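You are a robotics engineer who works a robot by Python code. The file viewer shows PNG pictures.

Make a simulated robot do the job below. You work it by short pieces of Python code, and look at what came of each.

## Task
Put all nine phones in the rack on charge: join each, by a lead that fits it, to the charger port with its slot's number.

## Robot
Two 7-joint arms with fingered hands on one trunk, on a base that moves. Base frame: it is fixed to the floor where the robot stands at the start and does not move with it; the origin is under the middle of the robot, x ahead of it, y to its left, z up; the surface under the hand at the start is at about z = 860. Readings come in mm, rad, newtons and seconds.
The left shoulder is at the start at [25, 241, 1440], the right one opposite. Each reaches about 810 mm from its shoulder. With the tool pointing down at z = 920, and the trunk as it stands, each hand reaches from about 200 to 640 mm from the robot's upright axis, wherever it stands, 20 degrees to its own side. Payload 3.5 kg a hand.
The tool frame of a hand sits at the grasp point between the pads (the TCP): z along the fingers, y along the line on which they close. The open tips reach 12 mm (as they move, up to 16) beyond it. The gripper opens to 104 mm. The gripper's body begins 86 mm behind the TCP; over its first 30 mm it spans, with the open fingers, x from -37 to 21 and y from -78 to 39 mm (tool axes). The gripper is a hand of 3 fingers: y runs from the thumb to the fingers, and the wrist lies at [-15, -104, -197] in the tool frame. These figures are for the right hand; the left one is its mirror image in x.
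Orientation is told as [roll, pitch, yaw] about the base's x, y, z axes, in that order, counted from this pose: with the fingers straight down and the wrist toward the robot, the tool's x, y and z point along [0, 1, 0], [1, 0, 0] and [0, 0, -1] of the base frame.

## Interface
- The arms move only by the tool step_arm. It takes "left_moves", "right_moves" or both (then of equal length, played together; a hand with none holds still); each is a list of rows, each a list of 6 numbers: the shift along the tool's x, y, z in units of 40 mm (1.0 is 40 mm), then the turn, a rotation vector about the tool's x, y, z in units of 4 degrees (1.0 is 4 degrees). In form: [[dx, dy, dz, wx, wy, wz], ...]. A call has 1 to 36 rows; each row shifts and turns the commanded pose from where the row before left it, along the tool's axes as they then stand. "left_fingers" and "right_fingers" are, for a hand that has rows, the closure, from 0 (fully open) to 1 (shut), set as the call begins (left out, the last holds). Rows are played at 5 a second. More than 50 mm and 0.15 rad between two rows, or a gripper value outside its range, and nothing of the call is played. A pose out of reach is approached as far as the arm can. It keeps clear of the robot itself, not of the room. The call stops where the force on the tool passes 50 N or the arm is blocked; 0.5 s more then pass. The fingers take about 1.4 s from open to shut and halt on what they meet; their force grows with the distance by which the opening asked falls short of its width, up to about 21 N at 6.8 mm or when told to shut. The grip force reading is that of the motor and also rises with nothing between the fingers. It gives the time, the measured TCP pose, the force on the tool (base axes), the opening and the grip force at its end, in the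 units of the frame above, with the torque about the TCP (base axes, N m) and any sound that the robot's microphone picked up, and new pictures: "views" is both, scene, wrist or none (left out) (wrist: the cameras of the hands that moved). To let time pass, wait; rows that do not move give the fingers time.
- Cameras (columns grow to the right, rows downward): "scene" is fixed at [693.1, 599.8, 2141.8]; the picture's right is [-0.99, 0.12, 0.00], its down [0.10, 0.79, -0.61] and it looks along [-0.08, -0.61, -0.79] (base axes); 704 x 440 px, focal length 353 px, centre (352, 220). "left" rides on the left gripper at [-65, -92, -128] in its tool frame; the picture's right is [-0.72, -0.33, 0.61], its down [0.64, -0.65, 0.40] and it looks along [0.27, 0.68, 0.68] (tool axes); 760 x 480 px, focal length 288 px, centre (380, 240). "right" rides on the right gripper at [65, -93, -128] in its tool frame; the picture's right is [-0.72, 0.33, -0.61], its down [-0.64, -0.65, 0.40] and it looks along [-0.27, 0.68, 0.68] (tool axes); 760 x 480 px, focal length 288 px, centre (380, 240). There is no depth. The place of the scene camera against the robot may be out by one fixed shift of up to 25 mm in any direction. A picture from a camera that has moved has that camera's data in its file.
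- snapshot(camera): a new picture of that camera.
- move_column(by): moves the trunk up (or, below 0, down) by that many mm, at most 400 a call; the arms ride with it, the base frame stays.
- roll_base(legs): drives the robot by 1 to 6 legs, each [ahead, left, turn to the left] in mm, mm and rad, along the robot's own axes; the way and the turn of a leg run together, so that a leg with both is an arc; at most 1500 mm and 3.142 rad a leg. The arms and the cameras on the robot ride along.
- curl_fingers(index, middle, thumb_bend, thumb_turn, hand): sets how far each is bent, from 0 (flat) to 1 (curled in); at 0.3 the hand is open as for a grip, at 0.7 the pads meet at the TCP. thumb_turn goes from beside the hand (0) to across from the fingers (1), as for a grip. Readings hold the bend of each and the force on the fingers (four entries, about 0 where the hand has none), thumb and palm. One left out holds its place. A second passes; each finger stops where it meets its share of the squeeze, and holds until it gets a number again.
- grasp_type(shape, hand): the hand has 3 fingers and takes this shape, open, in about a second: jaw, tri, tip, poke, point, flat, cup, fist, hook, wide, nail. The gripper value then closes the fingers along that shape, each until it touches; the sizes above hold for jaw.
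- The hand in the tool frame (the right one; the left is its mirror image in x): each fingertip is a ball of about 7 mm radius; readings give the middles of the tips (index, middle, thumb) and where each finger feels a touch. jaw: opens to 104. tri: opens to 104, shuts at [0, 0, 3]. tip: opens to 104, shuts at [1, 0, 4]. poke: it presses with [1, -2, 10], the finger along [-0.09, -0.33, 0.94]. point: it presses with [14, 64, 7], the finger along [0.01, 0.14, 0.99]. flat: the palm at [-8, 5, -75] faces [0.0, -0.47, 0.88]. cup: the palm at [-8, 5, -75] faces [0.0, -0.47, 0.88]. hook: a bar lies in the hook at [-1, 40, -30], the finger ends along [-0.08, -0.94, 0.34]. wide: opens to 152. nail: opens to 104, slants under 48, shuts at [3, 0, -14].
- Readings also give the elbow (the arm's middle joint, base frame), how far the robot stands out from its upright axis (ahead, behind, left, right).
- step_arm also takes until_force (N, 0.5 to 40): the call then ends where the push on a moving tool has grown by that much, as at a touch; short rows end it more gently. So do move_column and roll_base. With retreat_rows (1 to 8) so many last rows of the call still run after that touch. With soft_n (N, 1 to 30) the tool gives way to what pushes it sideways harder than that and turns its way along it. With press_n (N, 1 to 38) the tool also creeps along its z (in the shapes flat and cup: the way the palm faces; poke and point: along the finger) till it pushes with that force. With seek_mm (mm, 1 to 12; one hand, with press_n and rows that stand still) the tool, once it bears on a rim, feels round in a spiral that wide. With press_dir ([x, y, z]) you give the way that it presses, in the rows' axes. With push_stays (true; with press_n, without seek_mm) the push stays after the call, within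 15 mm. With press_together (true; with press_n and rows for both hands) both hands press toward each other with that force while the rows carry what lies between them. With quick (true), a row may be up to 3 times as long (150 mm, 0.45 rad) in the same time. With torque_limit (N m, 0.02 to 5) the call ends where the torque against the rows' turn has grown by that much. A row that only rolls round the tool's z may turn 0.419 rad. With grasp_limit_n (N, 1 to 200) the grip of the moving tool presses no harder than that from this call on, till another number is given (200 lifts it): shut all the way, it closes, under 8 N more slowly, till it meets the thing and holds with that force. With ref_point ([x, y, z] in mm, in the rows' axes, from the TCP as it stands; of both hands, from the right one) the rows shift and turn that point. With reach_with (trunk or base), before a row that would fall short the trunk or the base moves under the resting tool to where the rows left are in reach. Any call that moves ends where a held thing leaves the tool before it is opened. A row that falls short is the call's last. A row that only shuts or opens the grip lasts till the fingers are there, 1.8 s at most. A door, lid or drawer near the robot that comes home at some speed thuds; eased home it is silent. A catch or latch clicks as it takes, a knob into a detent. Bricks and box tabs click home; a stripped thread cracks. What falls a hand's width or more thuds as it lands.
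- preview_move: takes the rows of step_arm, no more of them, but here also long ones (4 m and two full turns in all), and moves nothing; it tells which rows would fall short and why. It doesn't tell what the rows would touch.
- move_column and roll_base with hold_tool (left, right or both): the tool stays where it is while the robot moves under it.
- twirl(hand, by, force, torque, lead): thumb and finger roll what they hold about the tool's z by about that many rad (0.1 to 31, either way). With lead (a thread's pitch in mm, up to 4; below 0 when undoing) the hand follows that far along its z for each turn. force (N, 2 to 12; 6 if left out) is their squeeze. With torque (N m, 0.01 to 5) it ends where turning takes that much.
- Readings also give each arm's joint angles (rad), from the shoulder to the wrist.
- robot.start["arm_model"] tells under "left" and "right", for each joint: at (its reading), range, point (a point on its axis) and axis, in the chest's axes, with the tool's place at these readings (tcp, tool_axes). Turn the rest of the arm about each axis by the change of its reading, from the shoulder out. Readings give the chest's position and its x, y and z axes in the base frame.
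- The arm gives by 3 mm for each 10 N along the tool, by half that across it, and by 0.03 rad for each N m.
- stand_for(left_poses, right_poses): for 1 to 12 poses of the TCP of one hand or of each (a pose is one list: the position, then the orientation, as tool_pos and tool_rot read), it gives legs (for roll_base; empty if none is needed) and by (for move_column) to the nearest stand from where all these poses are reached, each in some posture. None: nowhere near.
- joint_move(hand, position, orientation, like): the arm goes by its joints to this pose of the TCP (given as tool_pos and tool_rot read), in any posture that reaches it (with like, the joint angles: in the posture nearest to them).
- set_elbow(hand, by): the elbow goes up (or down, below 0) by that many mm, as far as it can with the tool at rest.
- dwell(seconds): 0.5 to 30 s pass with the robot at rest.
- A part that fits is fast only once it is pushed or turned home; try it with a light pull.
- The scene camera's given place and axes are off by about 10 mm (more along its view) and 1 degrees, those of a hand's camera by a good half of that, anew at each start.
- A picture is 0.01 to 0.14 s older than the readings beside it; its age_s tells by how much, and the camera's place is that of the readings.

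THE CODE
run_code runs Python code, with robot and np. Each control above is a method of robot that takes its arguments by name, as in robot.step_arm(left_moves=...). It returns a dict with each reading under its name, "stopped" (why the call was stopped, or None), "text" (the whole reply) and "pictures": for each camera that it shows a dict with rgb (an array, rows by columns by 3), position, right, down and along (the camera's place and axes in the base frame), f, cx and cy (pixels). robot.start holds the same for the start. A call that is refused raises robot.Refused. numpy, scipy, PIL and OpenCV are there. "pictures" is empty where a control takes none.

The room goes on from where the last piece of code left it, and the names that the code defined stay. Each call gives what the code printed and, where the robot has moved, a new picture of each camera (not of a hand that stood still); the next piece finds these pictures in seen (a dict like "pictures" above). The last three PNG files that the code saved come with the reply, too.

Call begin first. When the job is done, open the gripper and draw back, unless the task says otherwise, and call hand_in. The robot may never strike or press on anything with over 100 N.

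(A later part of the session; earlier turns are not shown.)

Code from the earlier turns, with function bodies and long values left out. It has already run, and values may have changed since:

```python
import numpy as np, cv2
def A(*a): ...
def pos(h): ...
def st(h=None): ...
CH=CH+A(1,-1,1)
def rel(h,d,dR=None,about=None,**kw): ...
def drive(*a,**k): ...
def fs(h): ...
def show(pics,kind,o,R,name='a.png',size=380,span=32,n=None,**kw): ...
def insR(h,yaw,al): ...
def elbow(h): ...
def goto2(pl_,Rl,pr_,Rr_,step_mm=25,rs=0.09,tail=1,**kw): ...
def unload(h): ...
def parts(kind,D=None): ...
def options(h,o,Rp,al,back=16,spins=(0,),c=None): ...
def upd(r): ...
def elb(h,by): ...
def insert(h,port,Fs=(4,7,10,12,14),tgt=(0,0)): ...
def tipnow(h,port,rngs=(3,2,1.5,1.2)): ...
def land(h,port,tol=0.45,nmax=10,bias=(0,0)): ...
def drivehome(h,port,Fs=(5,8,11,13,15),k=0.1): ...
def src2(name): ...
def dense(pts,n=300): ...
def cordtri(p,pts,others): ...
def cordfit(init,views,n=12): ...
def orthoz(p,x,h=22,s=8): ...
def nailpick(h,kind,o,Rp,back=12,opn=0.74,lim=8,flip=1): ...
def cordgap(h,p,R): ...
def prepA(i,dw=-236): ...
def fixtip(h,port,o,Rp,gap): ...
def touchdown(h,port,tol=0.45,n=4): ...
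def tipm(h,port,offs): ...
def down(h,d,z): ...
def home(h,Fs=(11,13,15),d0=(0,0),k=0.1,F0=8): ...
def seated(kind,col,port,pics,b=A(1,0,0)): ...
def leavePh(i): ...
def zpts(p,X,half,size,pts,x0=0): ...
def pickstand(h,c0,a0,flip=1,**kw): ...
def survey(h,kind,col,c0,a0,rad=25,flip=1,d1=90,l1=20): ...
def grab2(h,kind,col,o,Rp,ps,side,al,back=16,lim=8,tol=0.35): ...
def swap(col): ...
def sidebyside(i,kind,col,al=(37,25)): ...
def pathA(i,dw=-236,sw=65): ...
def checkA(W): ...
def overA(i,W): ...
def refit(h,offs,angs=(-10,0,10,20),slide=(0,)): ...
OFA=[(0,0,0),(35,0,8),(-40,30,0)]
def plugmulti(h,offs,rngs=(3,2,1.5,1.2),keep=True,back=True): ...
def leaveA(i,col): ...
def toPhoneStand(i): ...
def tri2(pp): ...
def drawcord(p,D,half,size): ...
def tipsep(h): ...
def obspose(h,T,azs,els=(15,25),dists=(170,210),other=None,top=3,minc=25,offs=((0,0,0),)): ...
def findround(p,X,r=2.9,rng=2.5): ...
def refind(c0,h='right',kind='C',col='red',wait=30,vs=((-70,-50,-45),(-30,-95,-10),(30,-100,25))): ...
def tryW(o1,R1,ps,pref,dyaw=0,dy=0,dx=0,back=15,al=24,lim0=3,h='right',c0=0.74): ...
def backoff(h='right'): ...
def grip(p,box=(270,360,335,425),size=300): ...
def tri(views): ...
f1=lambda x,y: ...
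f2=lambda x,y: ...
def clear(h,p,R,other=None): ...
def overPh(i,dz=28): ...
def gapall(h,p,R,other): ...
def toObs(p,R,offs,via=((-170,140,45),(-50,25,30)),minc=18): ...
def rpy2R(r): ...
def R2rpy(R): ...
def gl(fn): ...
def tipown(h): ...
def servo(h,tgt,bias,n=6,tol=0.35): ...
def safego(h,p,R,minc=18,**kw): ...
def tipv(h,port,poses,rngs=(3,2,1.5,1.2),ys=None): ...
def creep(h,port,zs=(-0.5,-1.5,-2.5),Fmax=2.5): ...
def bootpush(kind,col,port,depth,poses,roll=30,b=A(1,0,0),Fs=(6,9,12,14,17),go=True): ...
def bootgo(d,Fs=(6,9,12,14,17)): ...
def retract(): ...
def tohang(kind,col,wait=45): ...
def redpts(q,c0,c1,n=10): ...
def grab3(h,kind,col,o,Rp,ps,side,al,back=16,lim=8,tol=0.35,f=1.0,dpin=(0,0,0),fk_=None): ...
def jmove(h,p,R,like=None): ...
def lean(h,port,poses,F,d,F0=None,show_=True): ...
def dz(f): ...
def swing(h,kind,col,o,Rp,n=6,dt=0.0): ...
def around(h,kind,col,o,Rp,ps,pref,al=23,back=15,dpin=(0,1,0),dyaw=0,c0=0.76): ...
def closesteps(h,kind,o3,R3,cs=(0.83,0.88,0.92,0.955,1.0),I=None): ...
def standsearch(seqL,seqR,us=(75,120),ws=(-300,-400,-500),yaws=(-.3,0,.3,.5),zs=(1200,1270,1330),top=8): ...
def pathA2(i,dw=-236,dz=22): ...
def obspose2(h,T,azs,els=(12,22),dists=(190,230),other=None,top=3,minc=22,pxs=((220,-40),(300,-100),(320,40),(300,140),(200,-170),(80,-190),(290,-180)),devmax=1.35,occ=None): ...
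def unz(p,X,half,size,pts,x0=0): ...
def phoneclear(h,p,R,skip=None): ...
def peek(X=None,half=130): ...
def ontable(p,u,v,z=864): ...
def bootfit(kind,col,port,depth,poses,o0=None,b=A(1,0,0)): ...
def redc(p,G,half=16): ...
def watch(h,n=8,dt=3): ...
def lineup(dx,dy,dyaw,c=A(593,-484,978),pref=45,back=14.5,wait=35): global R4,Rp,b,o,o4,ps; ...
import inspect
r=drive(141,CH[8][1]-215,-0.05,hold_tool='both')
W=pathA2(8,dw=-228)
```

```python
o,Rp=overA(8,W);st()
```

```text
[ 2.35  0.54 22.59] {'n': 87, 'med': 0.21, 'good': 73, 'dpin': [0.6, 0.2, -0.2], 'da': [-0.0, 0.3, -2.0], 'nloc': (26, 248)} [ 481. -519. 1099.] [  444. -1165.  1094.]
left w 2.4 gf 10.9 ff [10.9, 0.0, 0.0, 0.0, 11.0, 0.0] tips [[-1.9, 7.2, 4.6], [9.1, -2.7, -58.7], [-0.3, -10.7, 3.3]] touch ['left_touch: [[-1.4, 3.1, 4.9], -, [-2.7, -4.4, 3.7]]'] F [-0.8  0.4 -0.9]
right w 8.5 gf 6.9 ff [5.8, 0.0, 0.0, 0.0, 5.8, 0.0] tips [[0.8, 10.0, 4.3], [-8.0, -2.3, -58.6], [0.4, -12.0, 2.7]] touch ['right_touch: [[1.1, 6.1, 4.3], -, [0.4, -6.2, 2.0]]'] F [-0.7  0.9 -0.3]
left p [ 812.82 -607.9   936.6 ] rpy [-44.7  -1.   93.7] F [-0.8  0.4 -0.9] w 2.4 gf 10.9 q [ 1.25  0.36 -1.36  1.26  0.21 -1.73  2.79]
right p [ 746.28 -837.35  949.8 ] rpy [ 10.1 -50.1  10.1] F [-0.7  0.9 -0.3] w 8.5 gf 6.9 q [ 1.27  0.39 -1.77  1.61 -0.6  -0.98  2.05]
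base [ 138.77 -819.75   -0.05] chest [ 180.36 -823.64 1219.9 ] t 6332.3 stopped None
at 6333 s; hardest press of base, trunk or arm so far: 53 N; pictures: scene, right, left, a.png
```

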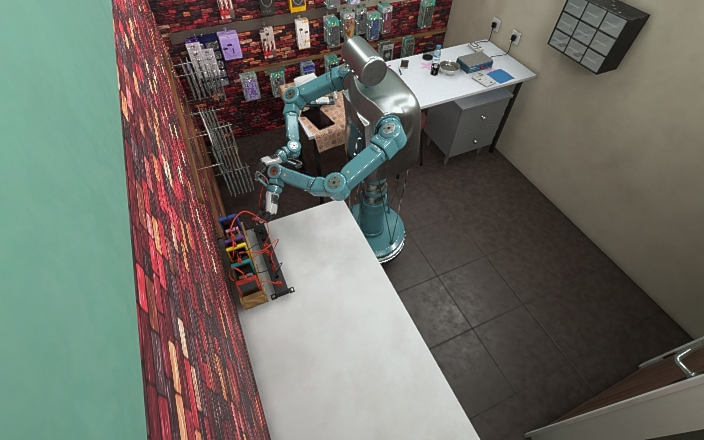

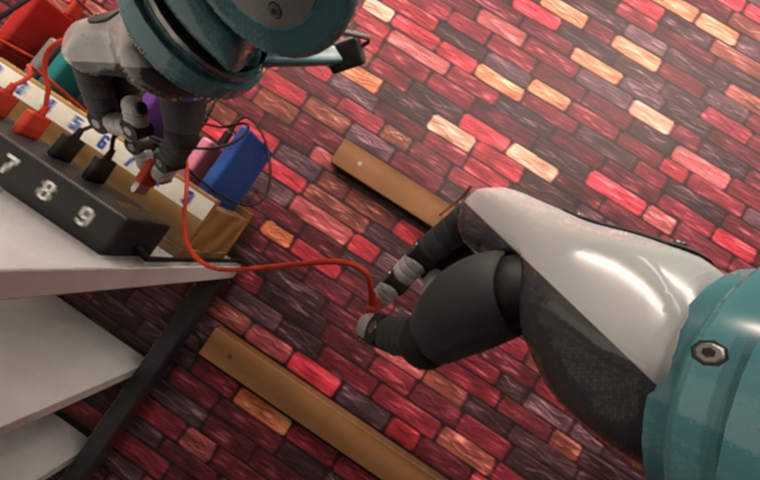

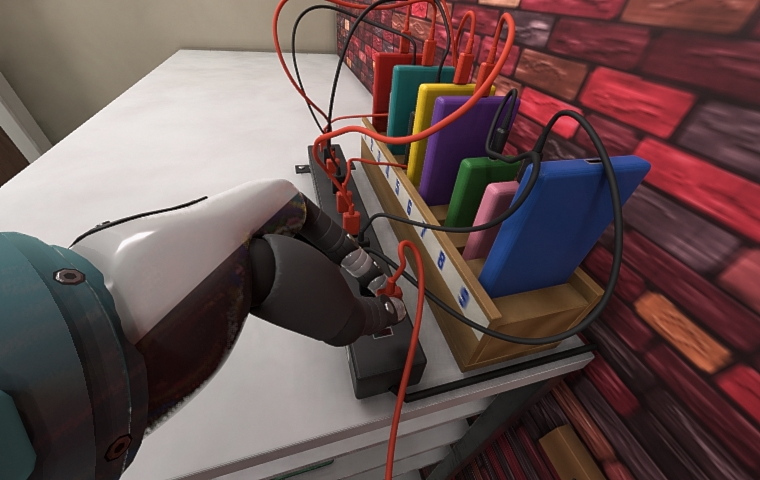

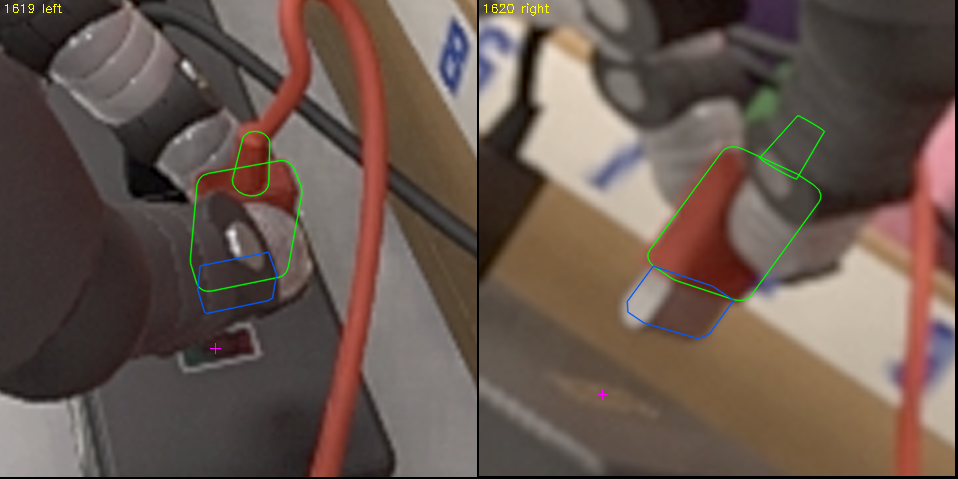

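```python
rel('left',(0,0,-6),step_mm=3,until_force=3)
o,Rp,ps=refit('left',OFA);print(o-CH[8],Rp[:,0],Rp[:,1])
fixtip('left',CH[8],o,Rp,4)
e,o,Rp,ps=tipm('left',CH[8],OFA)
show(ps,'A',o,Rp,size=360,span=40,pts=[CH[8]]);fs('left');fs('right')
```

```text
left al 46.8 tilt_y -4.4 pinch in plug [-15.1   -0.42   1.33] {'n': 189, 'med': 0.19, 'good': 163} [(163, 0), (162, -10), (162, 10), (162, 20)]
[ 0.91 -0.25 17.3 ] [-0.03 -0.06 -1.  ] [ 1.    0.02 -0.03]
  vt scatter [[-0.0, -0.1, -0.1], [0.0, -0.0, 0.0], [-0.0, 0.1, 0.1]] own nloc 27 vt-pos [ 0.3 -0.9  0. ]
tip [-0.52 -0.63  3.28] axis [ 0.   -0.01] b [1.   0.01] good 159 / 188 dpin [-0.1, 0.0, 0.2] F [0.  0.  0.3]
left w 2.4 gf 11.2 ff [11.0, 0.0, 0.0, 0.0, 10.9, 0.0] tips [[-1.9, 7.2, 4.6], [9.1, -2.7, -58.7], [-0.3, -10.7, 3.3]] touch ['left_touch: [[-1.9, 2.4, 3.3], -, [-0.5, -4.4, 2.6]]'] F [0.  0.  0.3]
right w 6.0 gf 7.3 ff [5.8, 0.0, 0.0, 0.1, 5.9, 0.0] tips [[2.4, 10.4, 3.9], [-8.0, -2.3, -58.6], [0.7, -12.3, 3.1]] touch ['right_touch: [[1.8, 5.9, 2.9], -, [0.7, -5.8, 2.6]]'] F [-1.1 -0.6 -0.1]
at 6345 s; hardest press of base, trunk or arm so far: 53 N; pictures: scene, left, a.png
```

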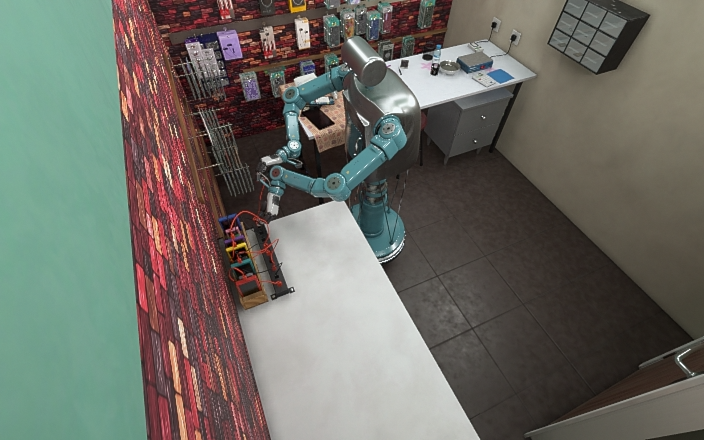

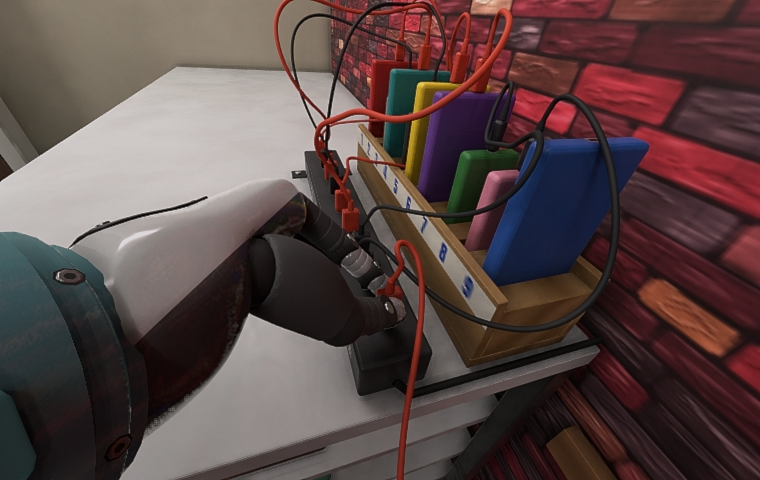

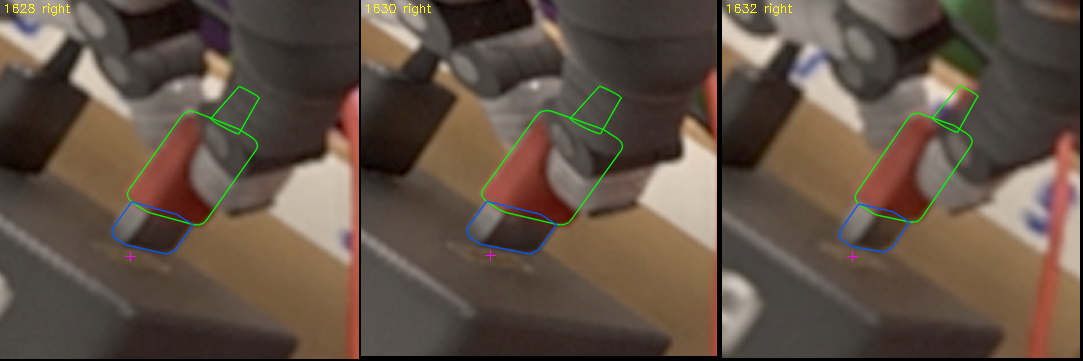

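```python
fixtip('left',CH[8],o,Rp,2.5)
e,o,Rp,ps=tipm('left',CH[8],OFA)
down('left',(-e[0],-e[1]),e[2])
e,o,Rp,ps=tipm('left',CH[8],[(0,0,0)])
show(ps,'A',o,Rp,size=400,span=40,pts=[CH[8]]);fs('left');fs('right')
```

```text
vt scatter [[-0.1, -0.1, 0.1], [0.1, 0.0, -0.1], [-0.0, 0.1, 0.1]] own nloc 28 vt-pos [ 0.3 -1.5  0.2]
tip [-0.34  0.07  2.27] axis [-0.01  0.01] b [ 1.   -0.03] good 172 / 180 dpin [-0.0, 0.2, -0.2] F [-0.9  0.8  0. ]
  vt scatter [[0.0, 0.0, 0.0]] own nloc 22 vt-pos [-0.3  0.4 -1. ]
tip [ 1.34  0.25 -0.26] axis [0.04 0.07] b [ 1.   -0.04] good 64 / 69 dpin [-0.7, -0.1, -0.3] F [-1.2 -0.6  3.5]
left w 2.4 gf 10.6 ff [11.5, 0.1, 0.1, 0.0, 11.1, 0.0] tips [[-1.9, 7.2, 4.6], [9.1, -2.7, -58.7], [-1.2, -10.3, 2.7]] touch ['left_touch: [[-2.2, 2.3, 4.0], -, [-1.9, -4.8, 3.0]]'] F [-1.2 -0.6  3.5]
right w 6.6 gf 6.8 ff [5.7, 0.0, 0.1, 0.1, 5.7, 0.0] tips [[2.4, 10.4, 3.9], [-8.0, -2.3, -58.6], [2.1, -12.3, 2.8]] touch ['right_touch: [[2.1, 6.1, 3.2], -, [0.1, -5.9, 2.5]]'] F [ 0.4 -1.  -0.2]
at 6354 s; hardest press of base, trunk or arm so far: 53 N; pictures: scene, left, a.png
```

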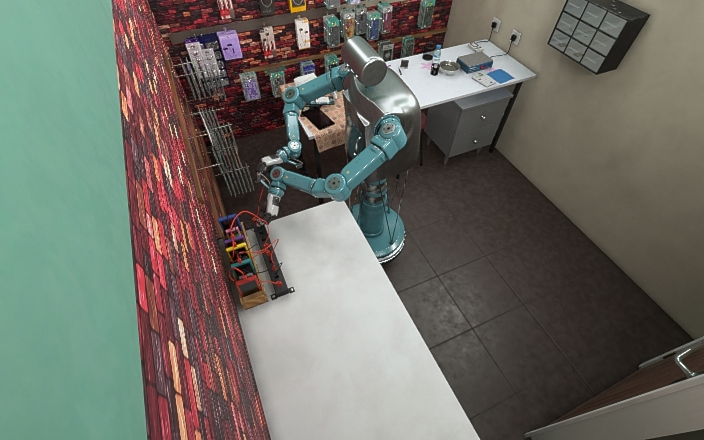

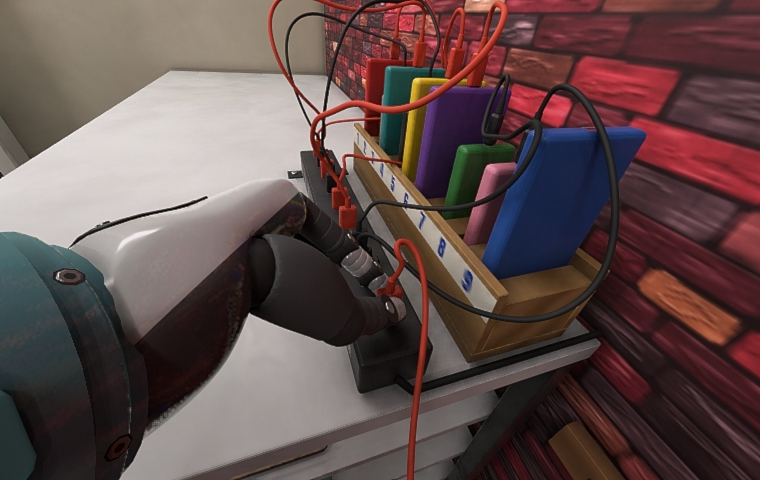

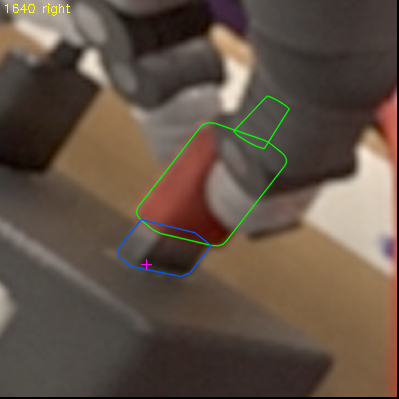

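```python
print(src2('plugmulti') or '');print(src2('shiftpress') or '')
e,o,Rp,ps=tipm('left',CH[8],OFA)
show(ps,'A',o,Rp,size=400,span=30,pts=[CH[8]]);fs('left');print(pos('left'))
```

```text
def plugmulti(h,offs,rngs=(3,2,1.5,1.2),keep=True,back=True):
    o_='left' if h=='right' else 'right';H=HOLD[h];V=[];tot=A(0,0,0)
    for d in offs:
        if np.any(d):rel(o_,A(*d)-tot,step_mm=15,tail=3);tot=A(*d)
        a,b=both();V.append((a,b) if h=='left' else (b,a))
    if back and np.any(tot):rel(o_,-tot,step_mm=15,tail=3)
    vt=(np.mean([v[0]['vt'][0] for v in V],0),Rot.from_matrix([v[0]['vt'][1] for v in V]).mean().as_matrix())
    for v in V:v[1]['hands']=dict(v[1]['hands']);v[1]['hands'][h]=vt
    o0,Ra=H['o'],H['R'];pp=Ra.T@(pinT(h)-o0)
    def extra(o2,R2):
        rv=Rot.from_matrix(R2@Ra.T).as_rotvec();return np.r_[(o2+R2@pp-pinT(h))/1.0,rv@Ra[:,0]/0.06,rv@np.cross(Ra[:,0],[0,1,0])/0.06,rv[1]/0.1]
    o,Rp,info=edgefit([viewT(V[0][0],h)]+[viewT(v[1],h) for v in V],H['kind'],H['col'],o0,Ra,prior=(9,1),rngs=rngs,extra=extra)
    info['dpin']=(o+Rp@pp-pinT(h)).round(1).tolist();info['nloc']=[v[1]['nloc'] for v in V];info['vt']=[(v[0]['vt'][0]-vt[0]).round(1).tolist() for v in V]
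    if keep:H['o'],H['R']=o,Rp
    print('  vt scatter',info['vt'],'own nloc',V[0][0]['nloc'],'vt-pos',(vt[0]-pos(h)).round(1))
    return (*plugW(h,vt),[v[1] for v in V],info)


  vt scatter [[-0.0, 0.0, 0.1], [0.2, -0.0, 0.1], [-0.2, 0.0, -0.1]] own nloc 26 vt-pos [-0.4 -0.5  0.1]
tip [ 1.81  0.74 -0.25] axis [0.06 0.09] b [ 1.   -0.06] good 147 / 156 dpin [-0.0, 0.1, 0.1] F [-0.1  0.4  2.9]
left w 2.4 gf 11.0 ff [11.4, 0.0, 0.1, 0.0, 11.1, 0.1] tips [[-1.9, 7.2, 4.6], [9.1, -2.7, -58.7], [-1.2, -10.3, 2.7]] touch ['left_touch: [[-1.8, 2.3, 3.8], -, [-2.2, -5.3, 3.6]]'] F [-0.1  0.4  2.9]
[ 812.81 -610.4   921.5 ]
at 6358 s; hardest press of base, trunk or arm so far: 53 N; pictures: scene, a.png
```

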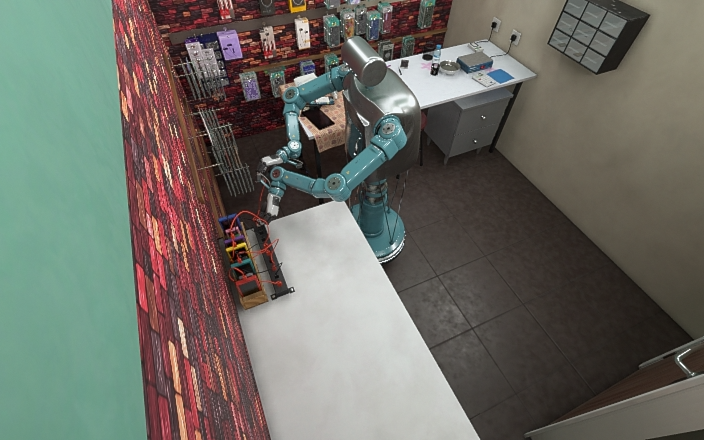

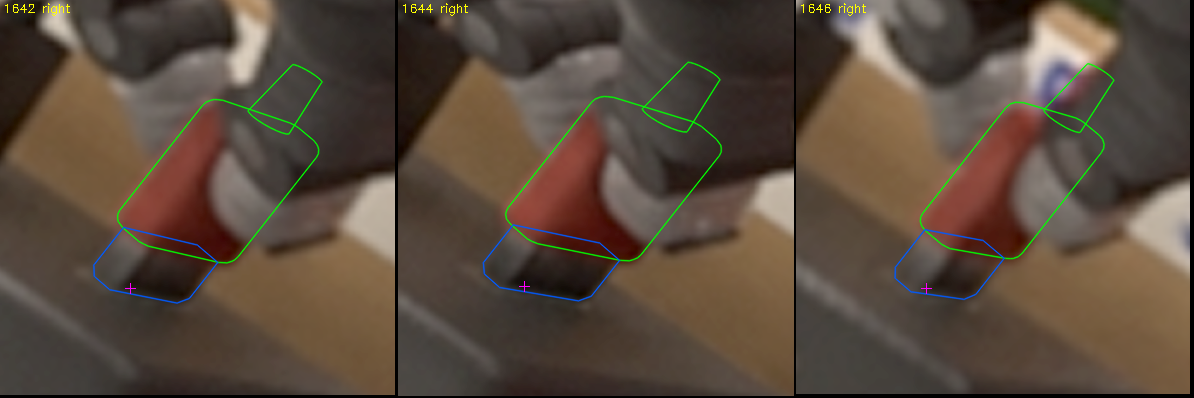

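```python
unload('left');rel('left',(0,0,2.5),tail=3)
e,o,Rp,ps=tipm('left',CH[8],OFA)
fixtip('left',CH[8],o,Rp,2.0)
e,o,Rp,ps=tipm('left',CH[8],OFA)
show(ps,'A',o,Rp,size=400,span=30,pts=[CH[8]]);fs('left');print(pos('left'))
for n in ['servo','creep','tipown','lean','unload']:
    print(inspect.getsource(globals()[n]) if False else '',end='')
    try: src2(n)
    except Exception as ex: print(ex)
```

```text
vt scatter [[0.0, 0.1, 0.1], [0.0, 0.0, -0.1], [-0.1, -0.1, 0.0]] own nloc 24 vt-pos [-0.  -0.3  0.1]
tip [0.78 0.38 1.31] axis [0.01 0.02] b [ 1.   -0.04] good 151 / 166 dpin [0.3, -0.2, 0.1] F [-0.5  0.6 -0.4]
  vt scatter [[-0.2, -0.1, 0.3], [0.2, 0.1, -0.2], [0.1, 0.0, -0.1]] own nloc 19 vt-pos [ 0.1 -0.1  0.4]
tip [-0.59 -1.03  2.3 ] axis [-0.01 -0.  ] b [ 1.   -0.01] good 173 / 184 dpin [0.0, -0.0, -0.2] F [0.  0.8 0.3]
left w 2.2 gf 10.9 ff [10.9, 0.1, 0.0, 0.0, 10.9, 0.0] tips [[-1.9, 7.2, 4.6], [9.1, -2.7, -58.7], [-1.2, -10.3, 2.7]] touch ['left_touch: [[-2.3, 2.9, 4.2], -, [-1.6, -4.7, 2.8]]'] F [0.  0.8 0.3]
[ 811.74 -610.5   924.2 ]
at 6371 s; hardest press of base, trunk or arm so far: 53 N; pictures: scene, left, a.png
```

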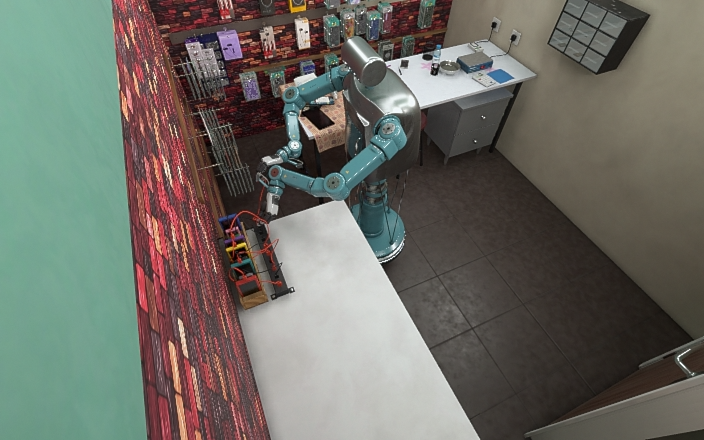

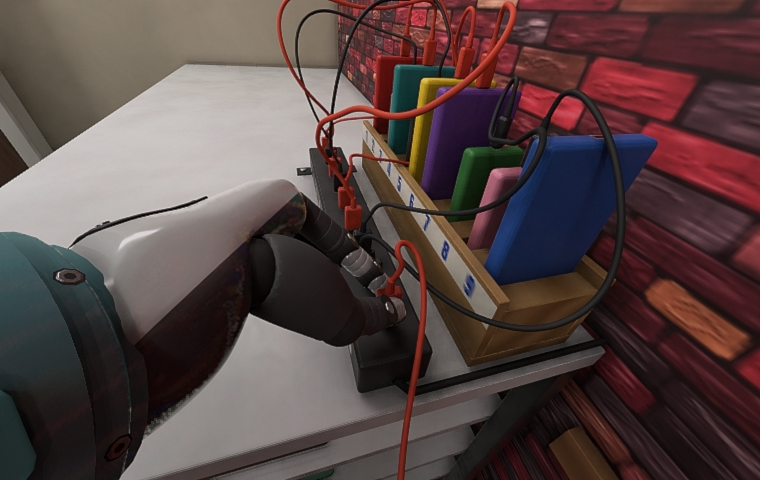

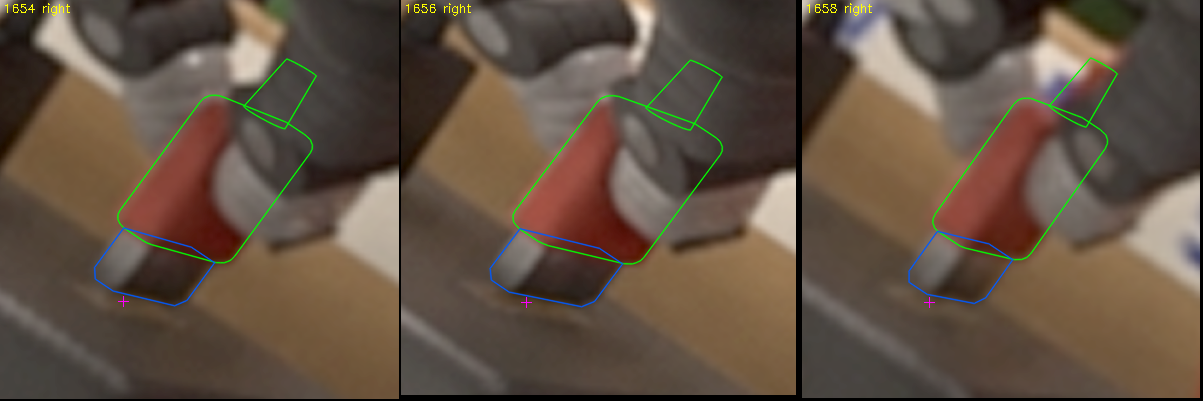

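```python
rel('left',(0.7,0.9,-1.2),tail=3)
e,o,Rp,ps=tipm('left',CH[8],OFA);print(pos('left'))
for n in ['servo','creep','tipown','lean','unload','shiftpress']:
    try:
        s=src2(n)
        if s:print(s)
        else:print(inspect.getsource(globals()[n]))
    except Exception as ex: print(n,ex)
show(ps,'A',o,Rp,size=400,span=30,pts=[CH[8]])
```

```text
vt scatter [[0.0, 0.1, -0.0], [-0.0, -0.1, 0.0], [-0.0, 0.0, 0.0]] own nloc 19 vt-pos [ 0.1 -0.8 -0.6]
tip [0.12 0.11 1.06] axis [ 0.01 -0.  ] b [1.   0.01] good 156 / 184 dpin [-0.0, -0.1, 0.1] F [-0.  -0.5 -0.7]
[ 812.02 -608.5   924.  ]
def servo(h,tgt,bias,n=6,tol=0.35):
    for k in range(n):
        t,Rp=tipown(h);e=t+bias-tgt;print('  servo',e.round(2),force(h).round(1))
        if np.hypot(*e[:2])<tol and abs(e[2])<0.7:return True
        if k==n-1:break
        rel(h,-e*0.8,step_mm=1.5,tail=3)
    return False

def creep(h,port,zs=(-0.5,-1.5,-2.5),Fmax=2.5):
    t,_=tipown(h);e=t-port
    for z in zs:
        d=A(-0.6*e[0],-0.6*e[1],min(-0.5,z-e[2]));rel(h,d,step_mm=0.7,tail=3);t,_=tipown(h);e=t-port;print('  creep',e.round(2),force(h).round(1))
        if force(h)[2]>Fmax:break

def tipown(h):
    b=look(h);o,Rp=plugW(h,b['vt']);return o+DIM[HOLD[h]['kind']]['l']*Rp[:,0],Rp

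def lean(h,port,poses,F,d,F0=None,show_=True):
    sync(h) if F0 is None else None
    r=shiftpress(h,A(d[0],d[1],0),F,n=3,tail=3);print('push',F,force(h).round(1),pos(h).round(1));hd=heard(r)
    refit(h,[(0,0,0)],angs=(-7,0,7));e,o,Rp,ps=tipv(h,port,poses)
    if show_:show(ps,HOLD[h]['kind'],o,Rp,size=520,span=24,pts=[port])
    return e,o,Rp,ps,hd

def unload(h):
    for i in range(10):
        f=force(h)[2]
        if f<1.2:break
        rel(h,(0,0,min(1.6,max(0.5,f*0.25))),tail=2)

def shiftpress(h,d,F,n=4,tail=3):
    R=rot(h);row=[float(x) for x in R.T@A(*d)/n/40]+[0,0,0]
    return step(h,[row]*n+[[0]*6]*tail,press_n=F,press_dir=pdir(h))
at 6376 s; hardest press of base, trunk or arm so far: 53 N; pictures: scene, a.png
```

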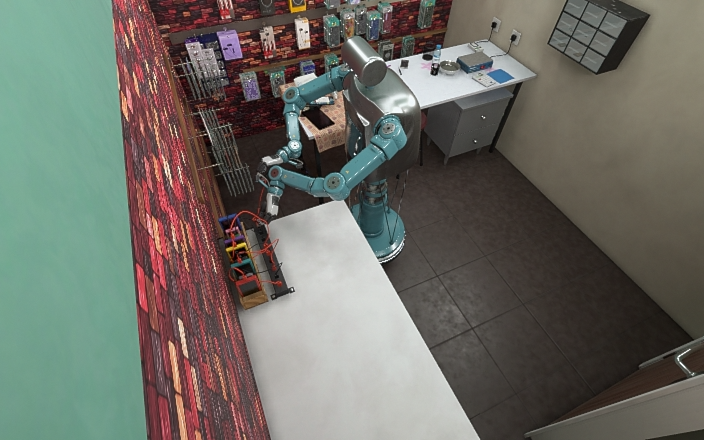

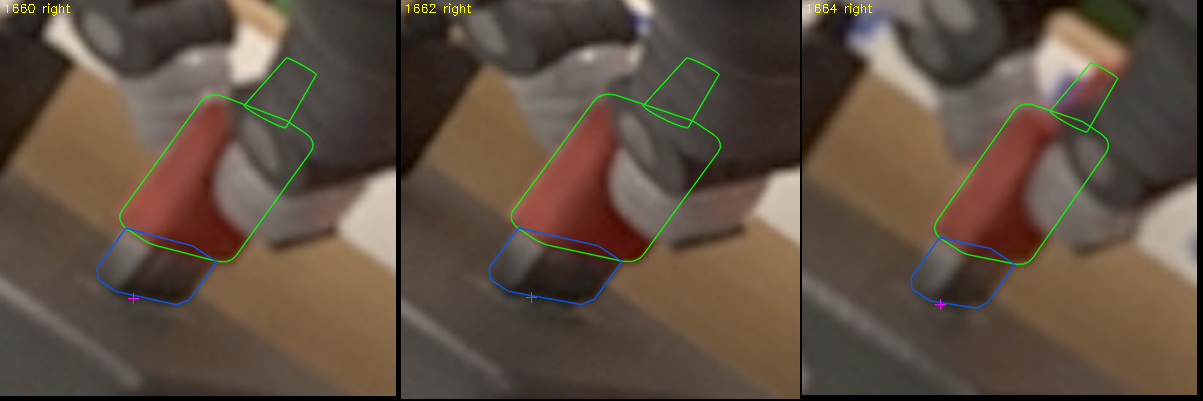

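```python
t,_=tipown('left');bias=CH[8]+e-t;print(bias)
creep('left',CH[8]-bias+A(0.1,0,0))
e,o,Rp,ps=tipm('left',CH[8],OFA);print(pos('left'))
show(ps,'A',o,Rp,size=400,span=30,pts=[CH[8]])
```

```text
[-0.02 -0.04 -0.06]
  creep [ 0.22 -0.43 -0.17] [ 0.2 -0.4  1.5]
  creep [ 0.18 -0.73 -0.64] [-0.2  0.5  1.6]
  creep [ 0.44 -0.32 -1.91] [-0.7 -0.1  3.9]
  vt scatter [[0.1, 0.1, 0.1], [0.0, -0.0, -0.0], [-0.1, -0.1, -0.1]] own nloc 20 vt-pos [ 0.7 -0.7  0.6]
tip [ 0.53  0.05 -1.63] axis [0.   0.01] b [1.   0.01] good 113 / 121 dpin [-0.4, 0.3, -0.1] F [ 0.  -0.2  3.5]
[ 811.72 -609.14  919.7 ]
at 6385 s; hardest press of base, trunk or arm so far: 53 N; pictures: scene, left, a.png
```

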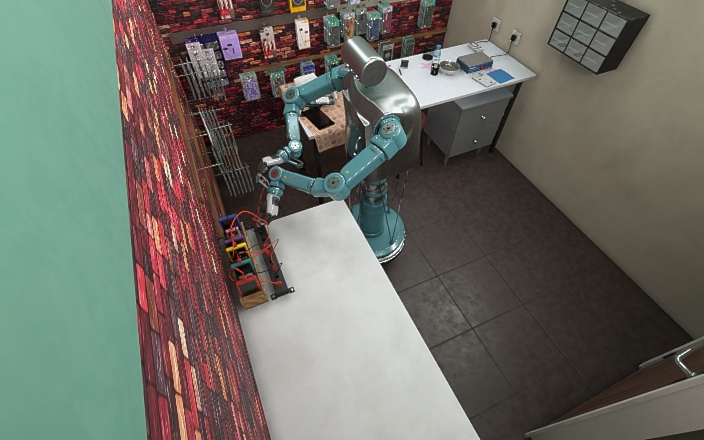

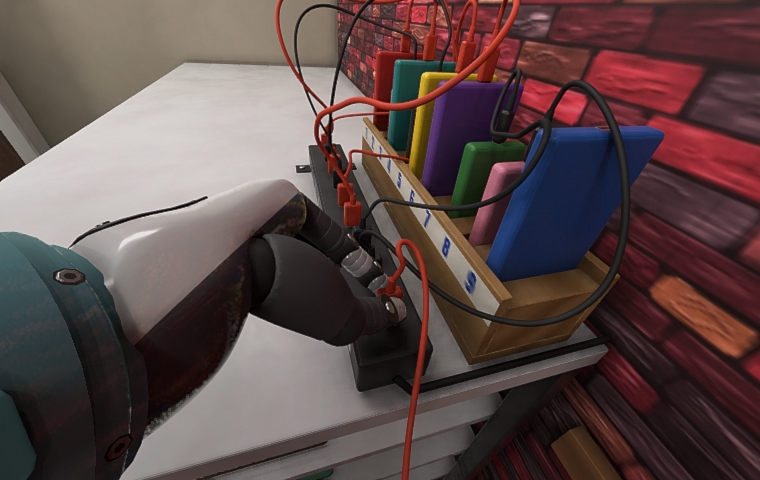

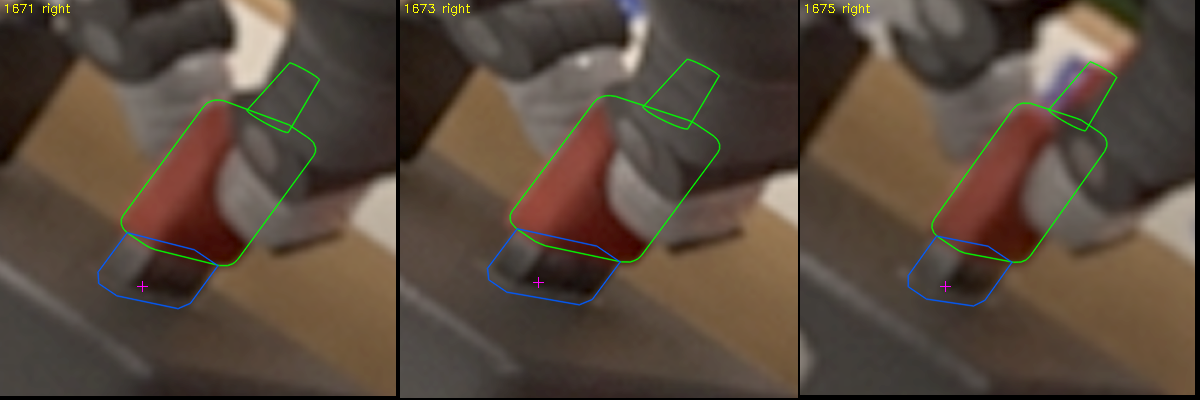

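```python
hd=home('left',Fs=(5,7),F0=3.5,d0=tuple(Rp[:2,0]*18))
e,o,Rp,ps=tipm('left',CH[8],OFA);print(hd,pos('left'))
show(ps,'A',o,Rp,size=400,span=30,pts=[CH[8]]);fs('left');fs('right')
```

```text
push 5 F [-0.6 -0.6  4.8] pos [ 811.3 -609.8  920.1] None
push 7 F [-0.2 -0.4  6. ] pos [ 812.1 -608.7  919.1] None
  vt scatter [[0.3, 0.2, 0.1], [-0.0, 0.1, -0.0], [-0.2, -0.3, -0.1]] own nloc 17 vt-pos [-1.1 -1.1 -0.2]
tip [ 0.4  -0.08 -3.  ] axis [0.05 0.02] b [1.   0.03] good 121 / 129 dpin [-0.5, -0.4, 0.1] F [-1.2 -0.5  6. ]
False [ 812.03 -608.82  918.8 ]
left w 3.1 gf 10.9 ff [10.9, 0.0, 0.0, 0.0, 11.1, 0.0] tips [[-1.9, 7.2, 4.6], [9.1, -2.7, -58.7], [-1.2, -10.3, 2.7]] touch ['left_touch: [[-1.9, 2.7, 3.7], -, [-2.1, -4.9, 2.8]]'] F [-1.2 -0.5  6. ]
right w 6.8 gf 6.5 ff [5.7, 0.1, 0.1, 0.0, 5.8, 0.0] tips [[2.4, 10.4, 3.9], [-8.0, -2.3, -58.6], [1.2, -11.7, 3.3]] touch ['right_touch: [[2.4, 6.4, 3.7], -, [1.0, -5.8, 3.1]]'] F [-0.2  0.5 -0.4]
at 6392 s; hardest press of base, trunk or arm so far: 53 N; pictures: scene, a.png
```

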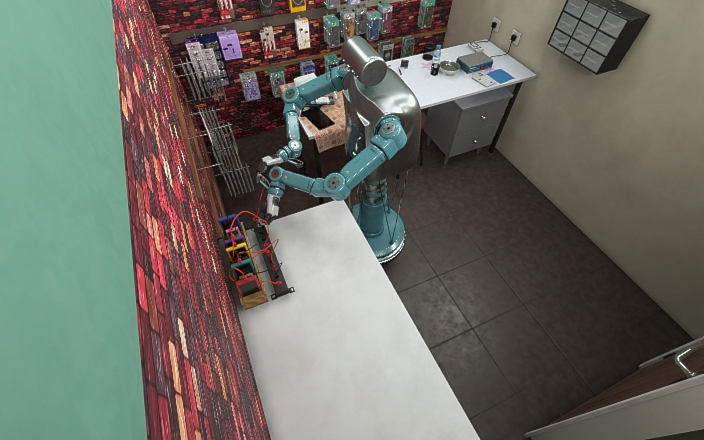

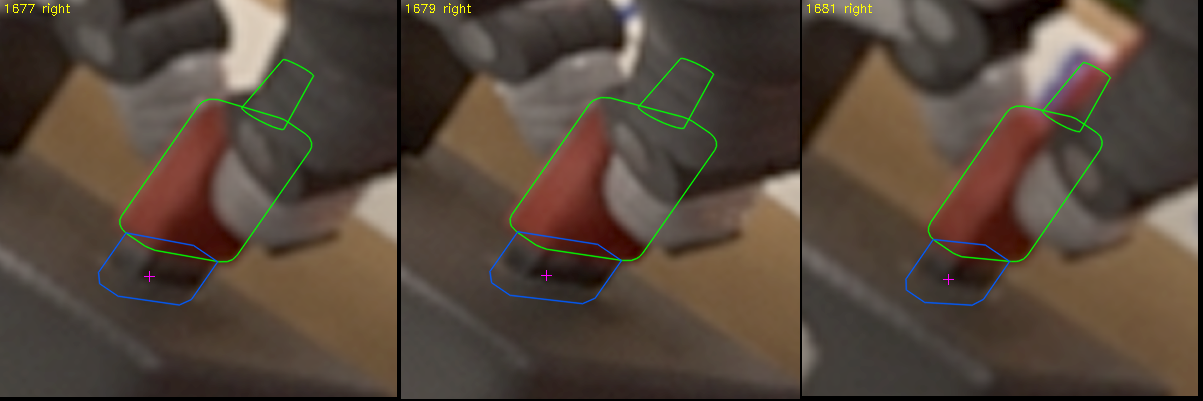

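```python
hd=home('left',Fs=(10,12,14,16),F0=7,d0=tuple(Rp[:2,0]*18))
e,o,Rp,ps=tipm('left',CH[8],OFA);print(hd,pos('left'),o-CH[8])
show(ps,'A',o,Rp,size=400,span=30,pts=[CH[8]]);fs('left');fs('right')
```

```text
push 10 F [-0.2  0.1  9.3] pos [ 812.4 -610.4  916.6] None
SOUND ['heard: snap']
push 12 F [ 0.  -0.9  7.6] pos [ 811.5 -608.6  914. ] None
  vt scatter [[0.2, 0.1, 0.5], [0.0, 0.0, 0.0], [-0.2, -0.1, -0.5]] own nloc 16 vt-pos [ 0.8 -0.7 -0.9]
tip [ 0.39  0.33 -7.9 ] axis [0.02 0.02] b [ 1.   -0.02] good 84 / 99 dpin [-0.3, -0.0, -1.1] F [-0.2  0.6  7.8]
True [ 811.33 -608.72  913.7 ] [0.24 0.12 0.6 ]
left w 1.3 gf 11.3 ff [11.8, 0.1, 0.1, 0.0, 11.7, 0.1] tips [[-0.8, 6.1, 4.1], [9.1, -2.7, -58.7], [-2.8, -11.4, 2.9]] touch ['left_touch: [[-1.1, 1.8, 3.0], -, [-2.0, -5.3, 4.5]]'] F [-0.2  0.6  7.8]
right w 6.2 gf 6.5 ff [5.6, 0.1, 0.0, 0.0, 5.7, 0.0] tips [[0.4, 8.6, 3.8], [-8.0, -2.3, -58.6], [1.8, -11.2, 2.6]] touch ['right_touch: [[1.7, 5.3, 3.9], -, [0.8, -7.0, 2.7]]'] F [ 0.2 -0.1  0.4]
at 6401 s; hardest press of base, trunk or arm so far: 53 N; pictures: scene, left, a.png
```

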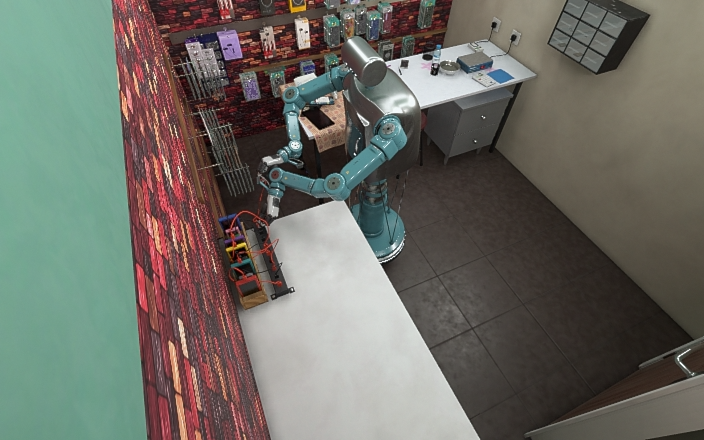

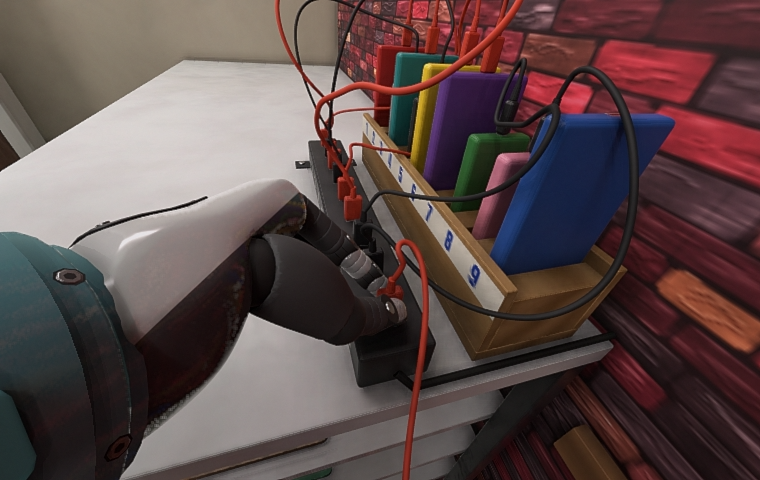

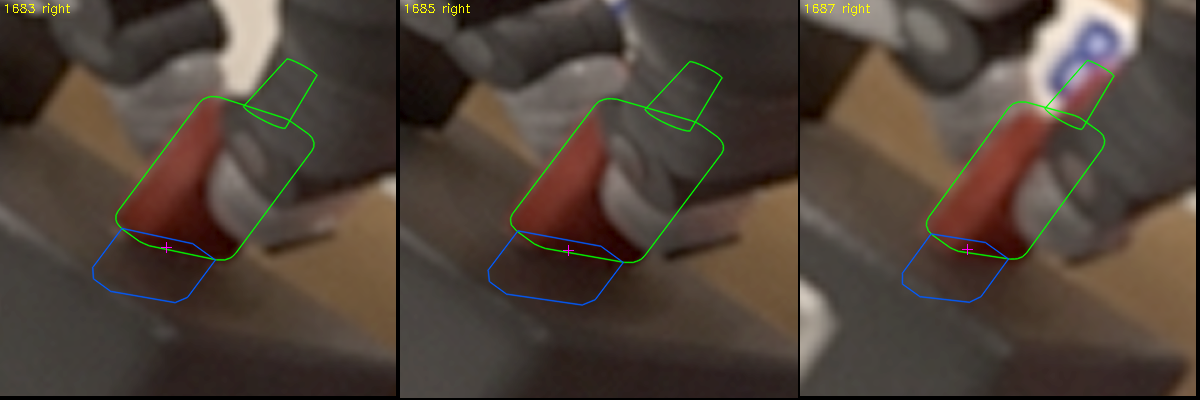

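```python
leaveA(8,'red');st();fs('right')
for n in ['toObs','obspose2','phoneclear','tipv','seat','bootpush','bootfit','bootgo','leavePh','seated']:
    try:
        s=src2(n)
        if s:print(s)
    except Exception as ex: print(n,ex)
```

```text
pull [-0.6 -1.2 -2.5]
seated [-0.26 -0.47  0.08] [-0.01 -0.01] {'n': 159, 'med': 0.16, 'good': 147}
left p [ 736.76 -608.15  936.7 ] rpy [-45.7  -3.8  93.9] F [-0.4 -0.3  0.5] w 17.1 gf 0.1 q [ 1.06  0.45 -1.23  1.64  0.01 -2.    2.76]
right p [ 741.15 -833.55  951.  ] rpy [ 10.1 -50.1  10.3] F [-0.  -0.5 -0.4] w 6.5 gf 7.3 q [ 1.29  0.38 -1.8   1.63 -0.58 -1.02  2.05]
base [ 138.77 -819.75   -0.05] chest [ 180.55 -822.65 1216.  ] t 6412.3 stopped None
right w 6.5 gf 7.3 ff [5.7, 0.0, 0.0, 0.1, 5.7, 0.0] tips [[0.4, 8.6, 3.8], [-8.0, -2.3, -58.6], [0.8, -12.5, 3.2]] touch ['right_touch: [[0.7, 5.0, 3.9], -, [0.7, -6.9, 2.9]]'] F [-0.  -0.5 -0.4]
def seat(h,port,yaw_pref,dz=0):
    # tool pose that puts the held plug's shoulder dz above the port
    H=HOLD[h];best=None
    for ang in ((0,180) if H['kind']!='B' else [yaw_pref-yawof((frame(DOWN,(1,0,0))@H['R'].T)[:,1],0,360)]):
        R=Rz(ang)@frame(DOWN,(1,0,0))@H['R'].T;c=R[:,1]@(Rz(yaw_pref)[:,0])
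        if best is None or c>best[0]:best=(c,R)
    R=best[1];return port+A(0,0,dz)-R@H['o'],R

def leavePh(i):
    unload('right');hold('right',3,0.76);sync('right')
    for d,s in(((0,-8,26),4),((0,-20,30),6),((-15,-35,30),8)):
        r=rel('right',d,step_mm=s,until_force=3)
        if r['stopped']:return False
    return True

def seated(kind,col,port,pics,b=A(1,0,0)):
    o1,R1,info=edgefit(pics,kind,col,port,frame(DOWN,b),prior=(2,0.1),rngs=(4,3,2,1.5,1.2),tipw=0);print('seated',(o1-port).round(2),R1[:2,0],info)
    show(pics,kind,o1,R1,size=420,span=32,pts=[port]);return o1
at 6412 s; hardest press of base, trunk or arm so far: 53 N; pictures: scene, left, a.png
```

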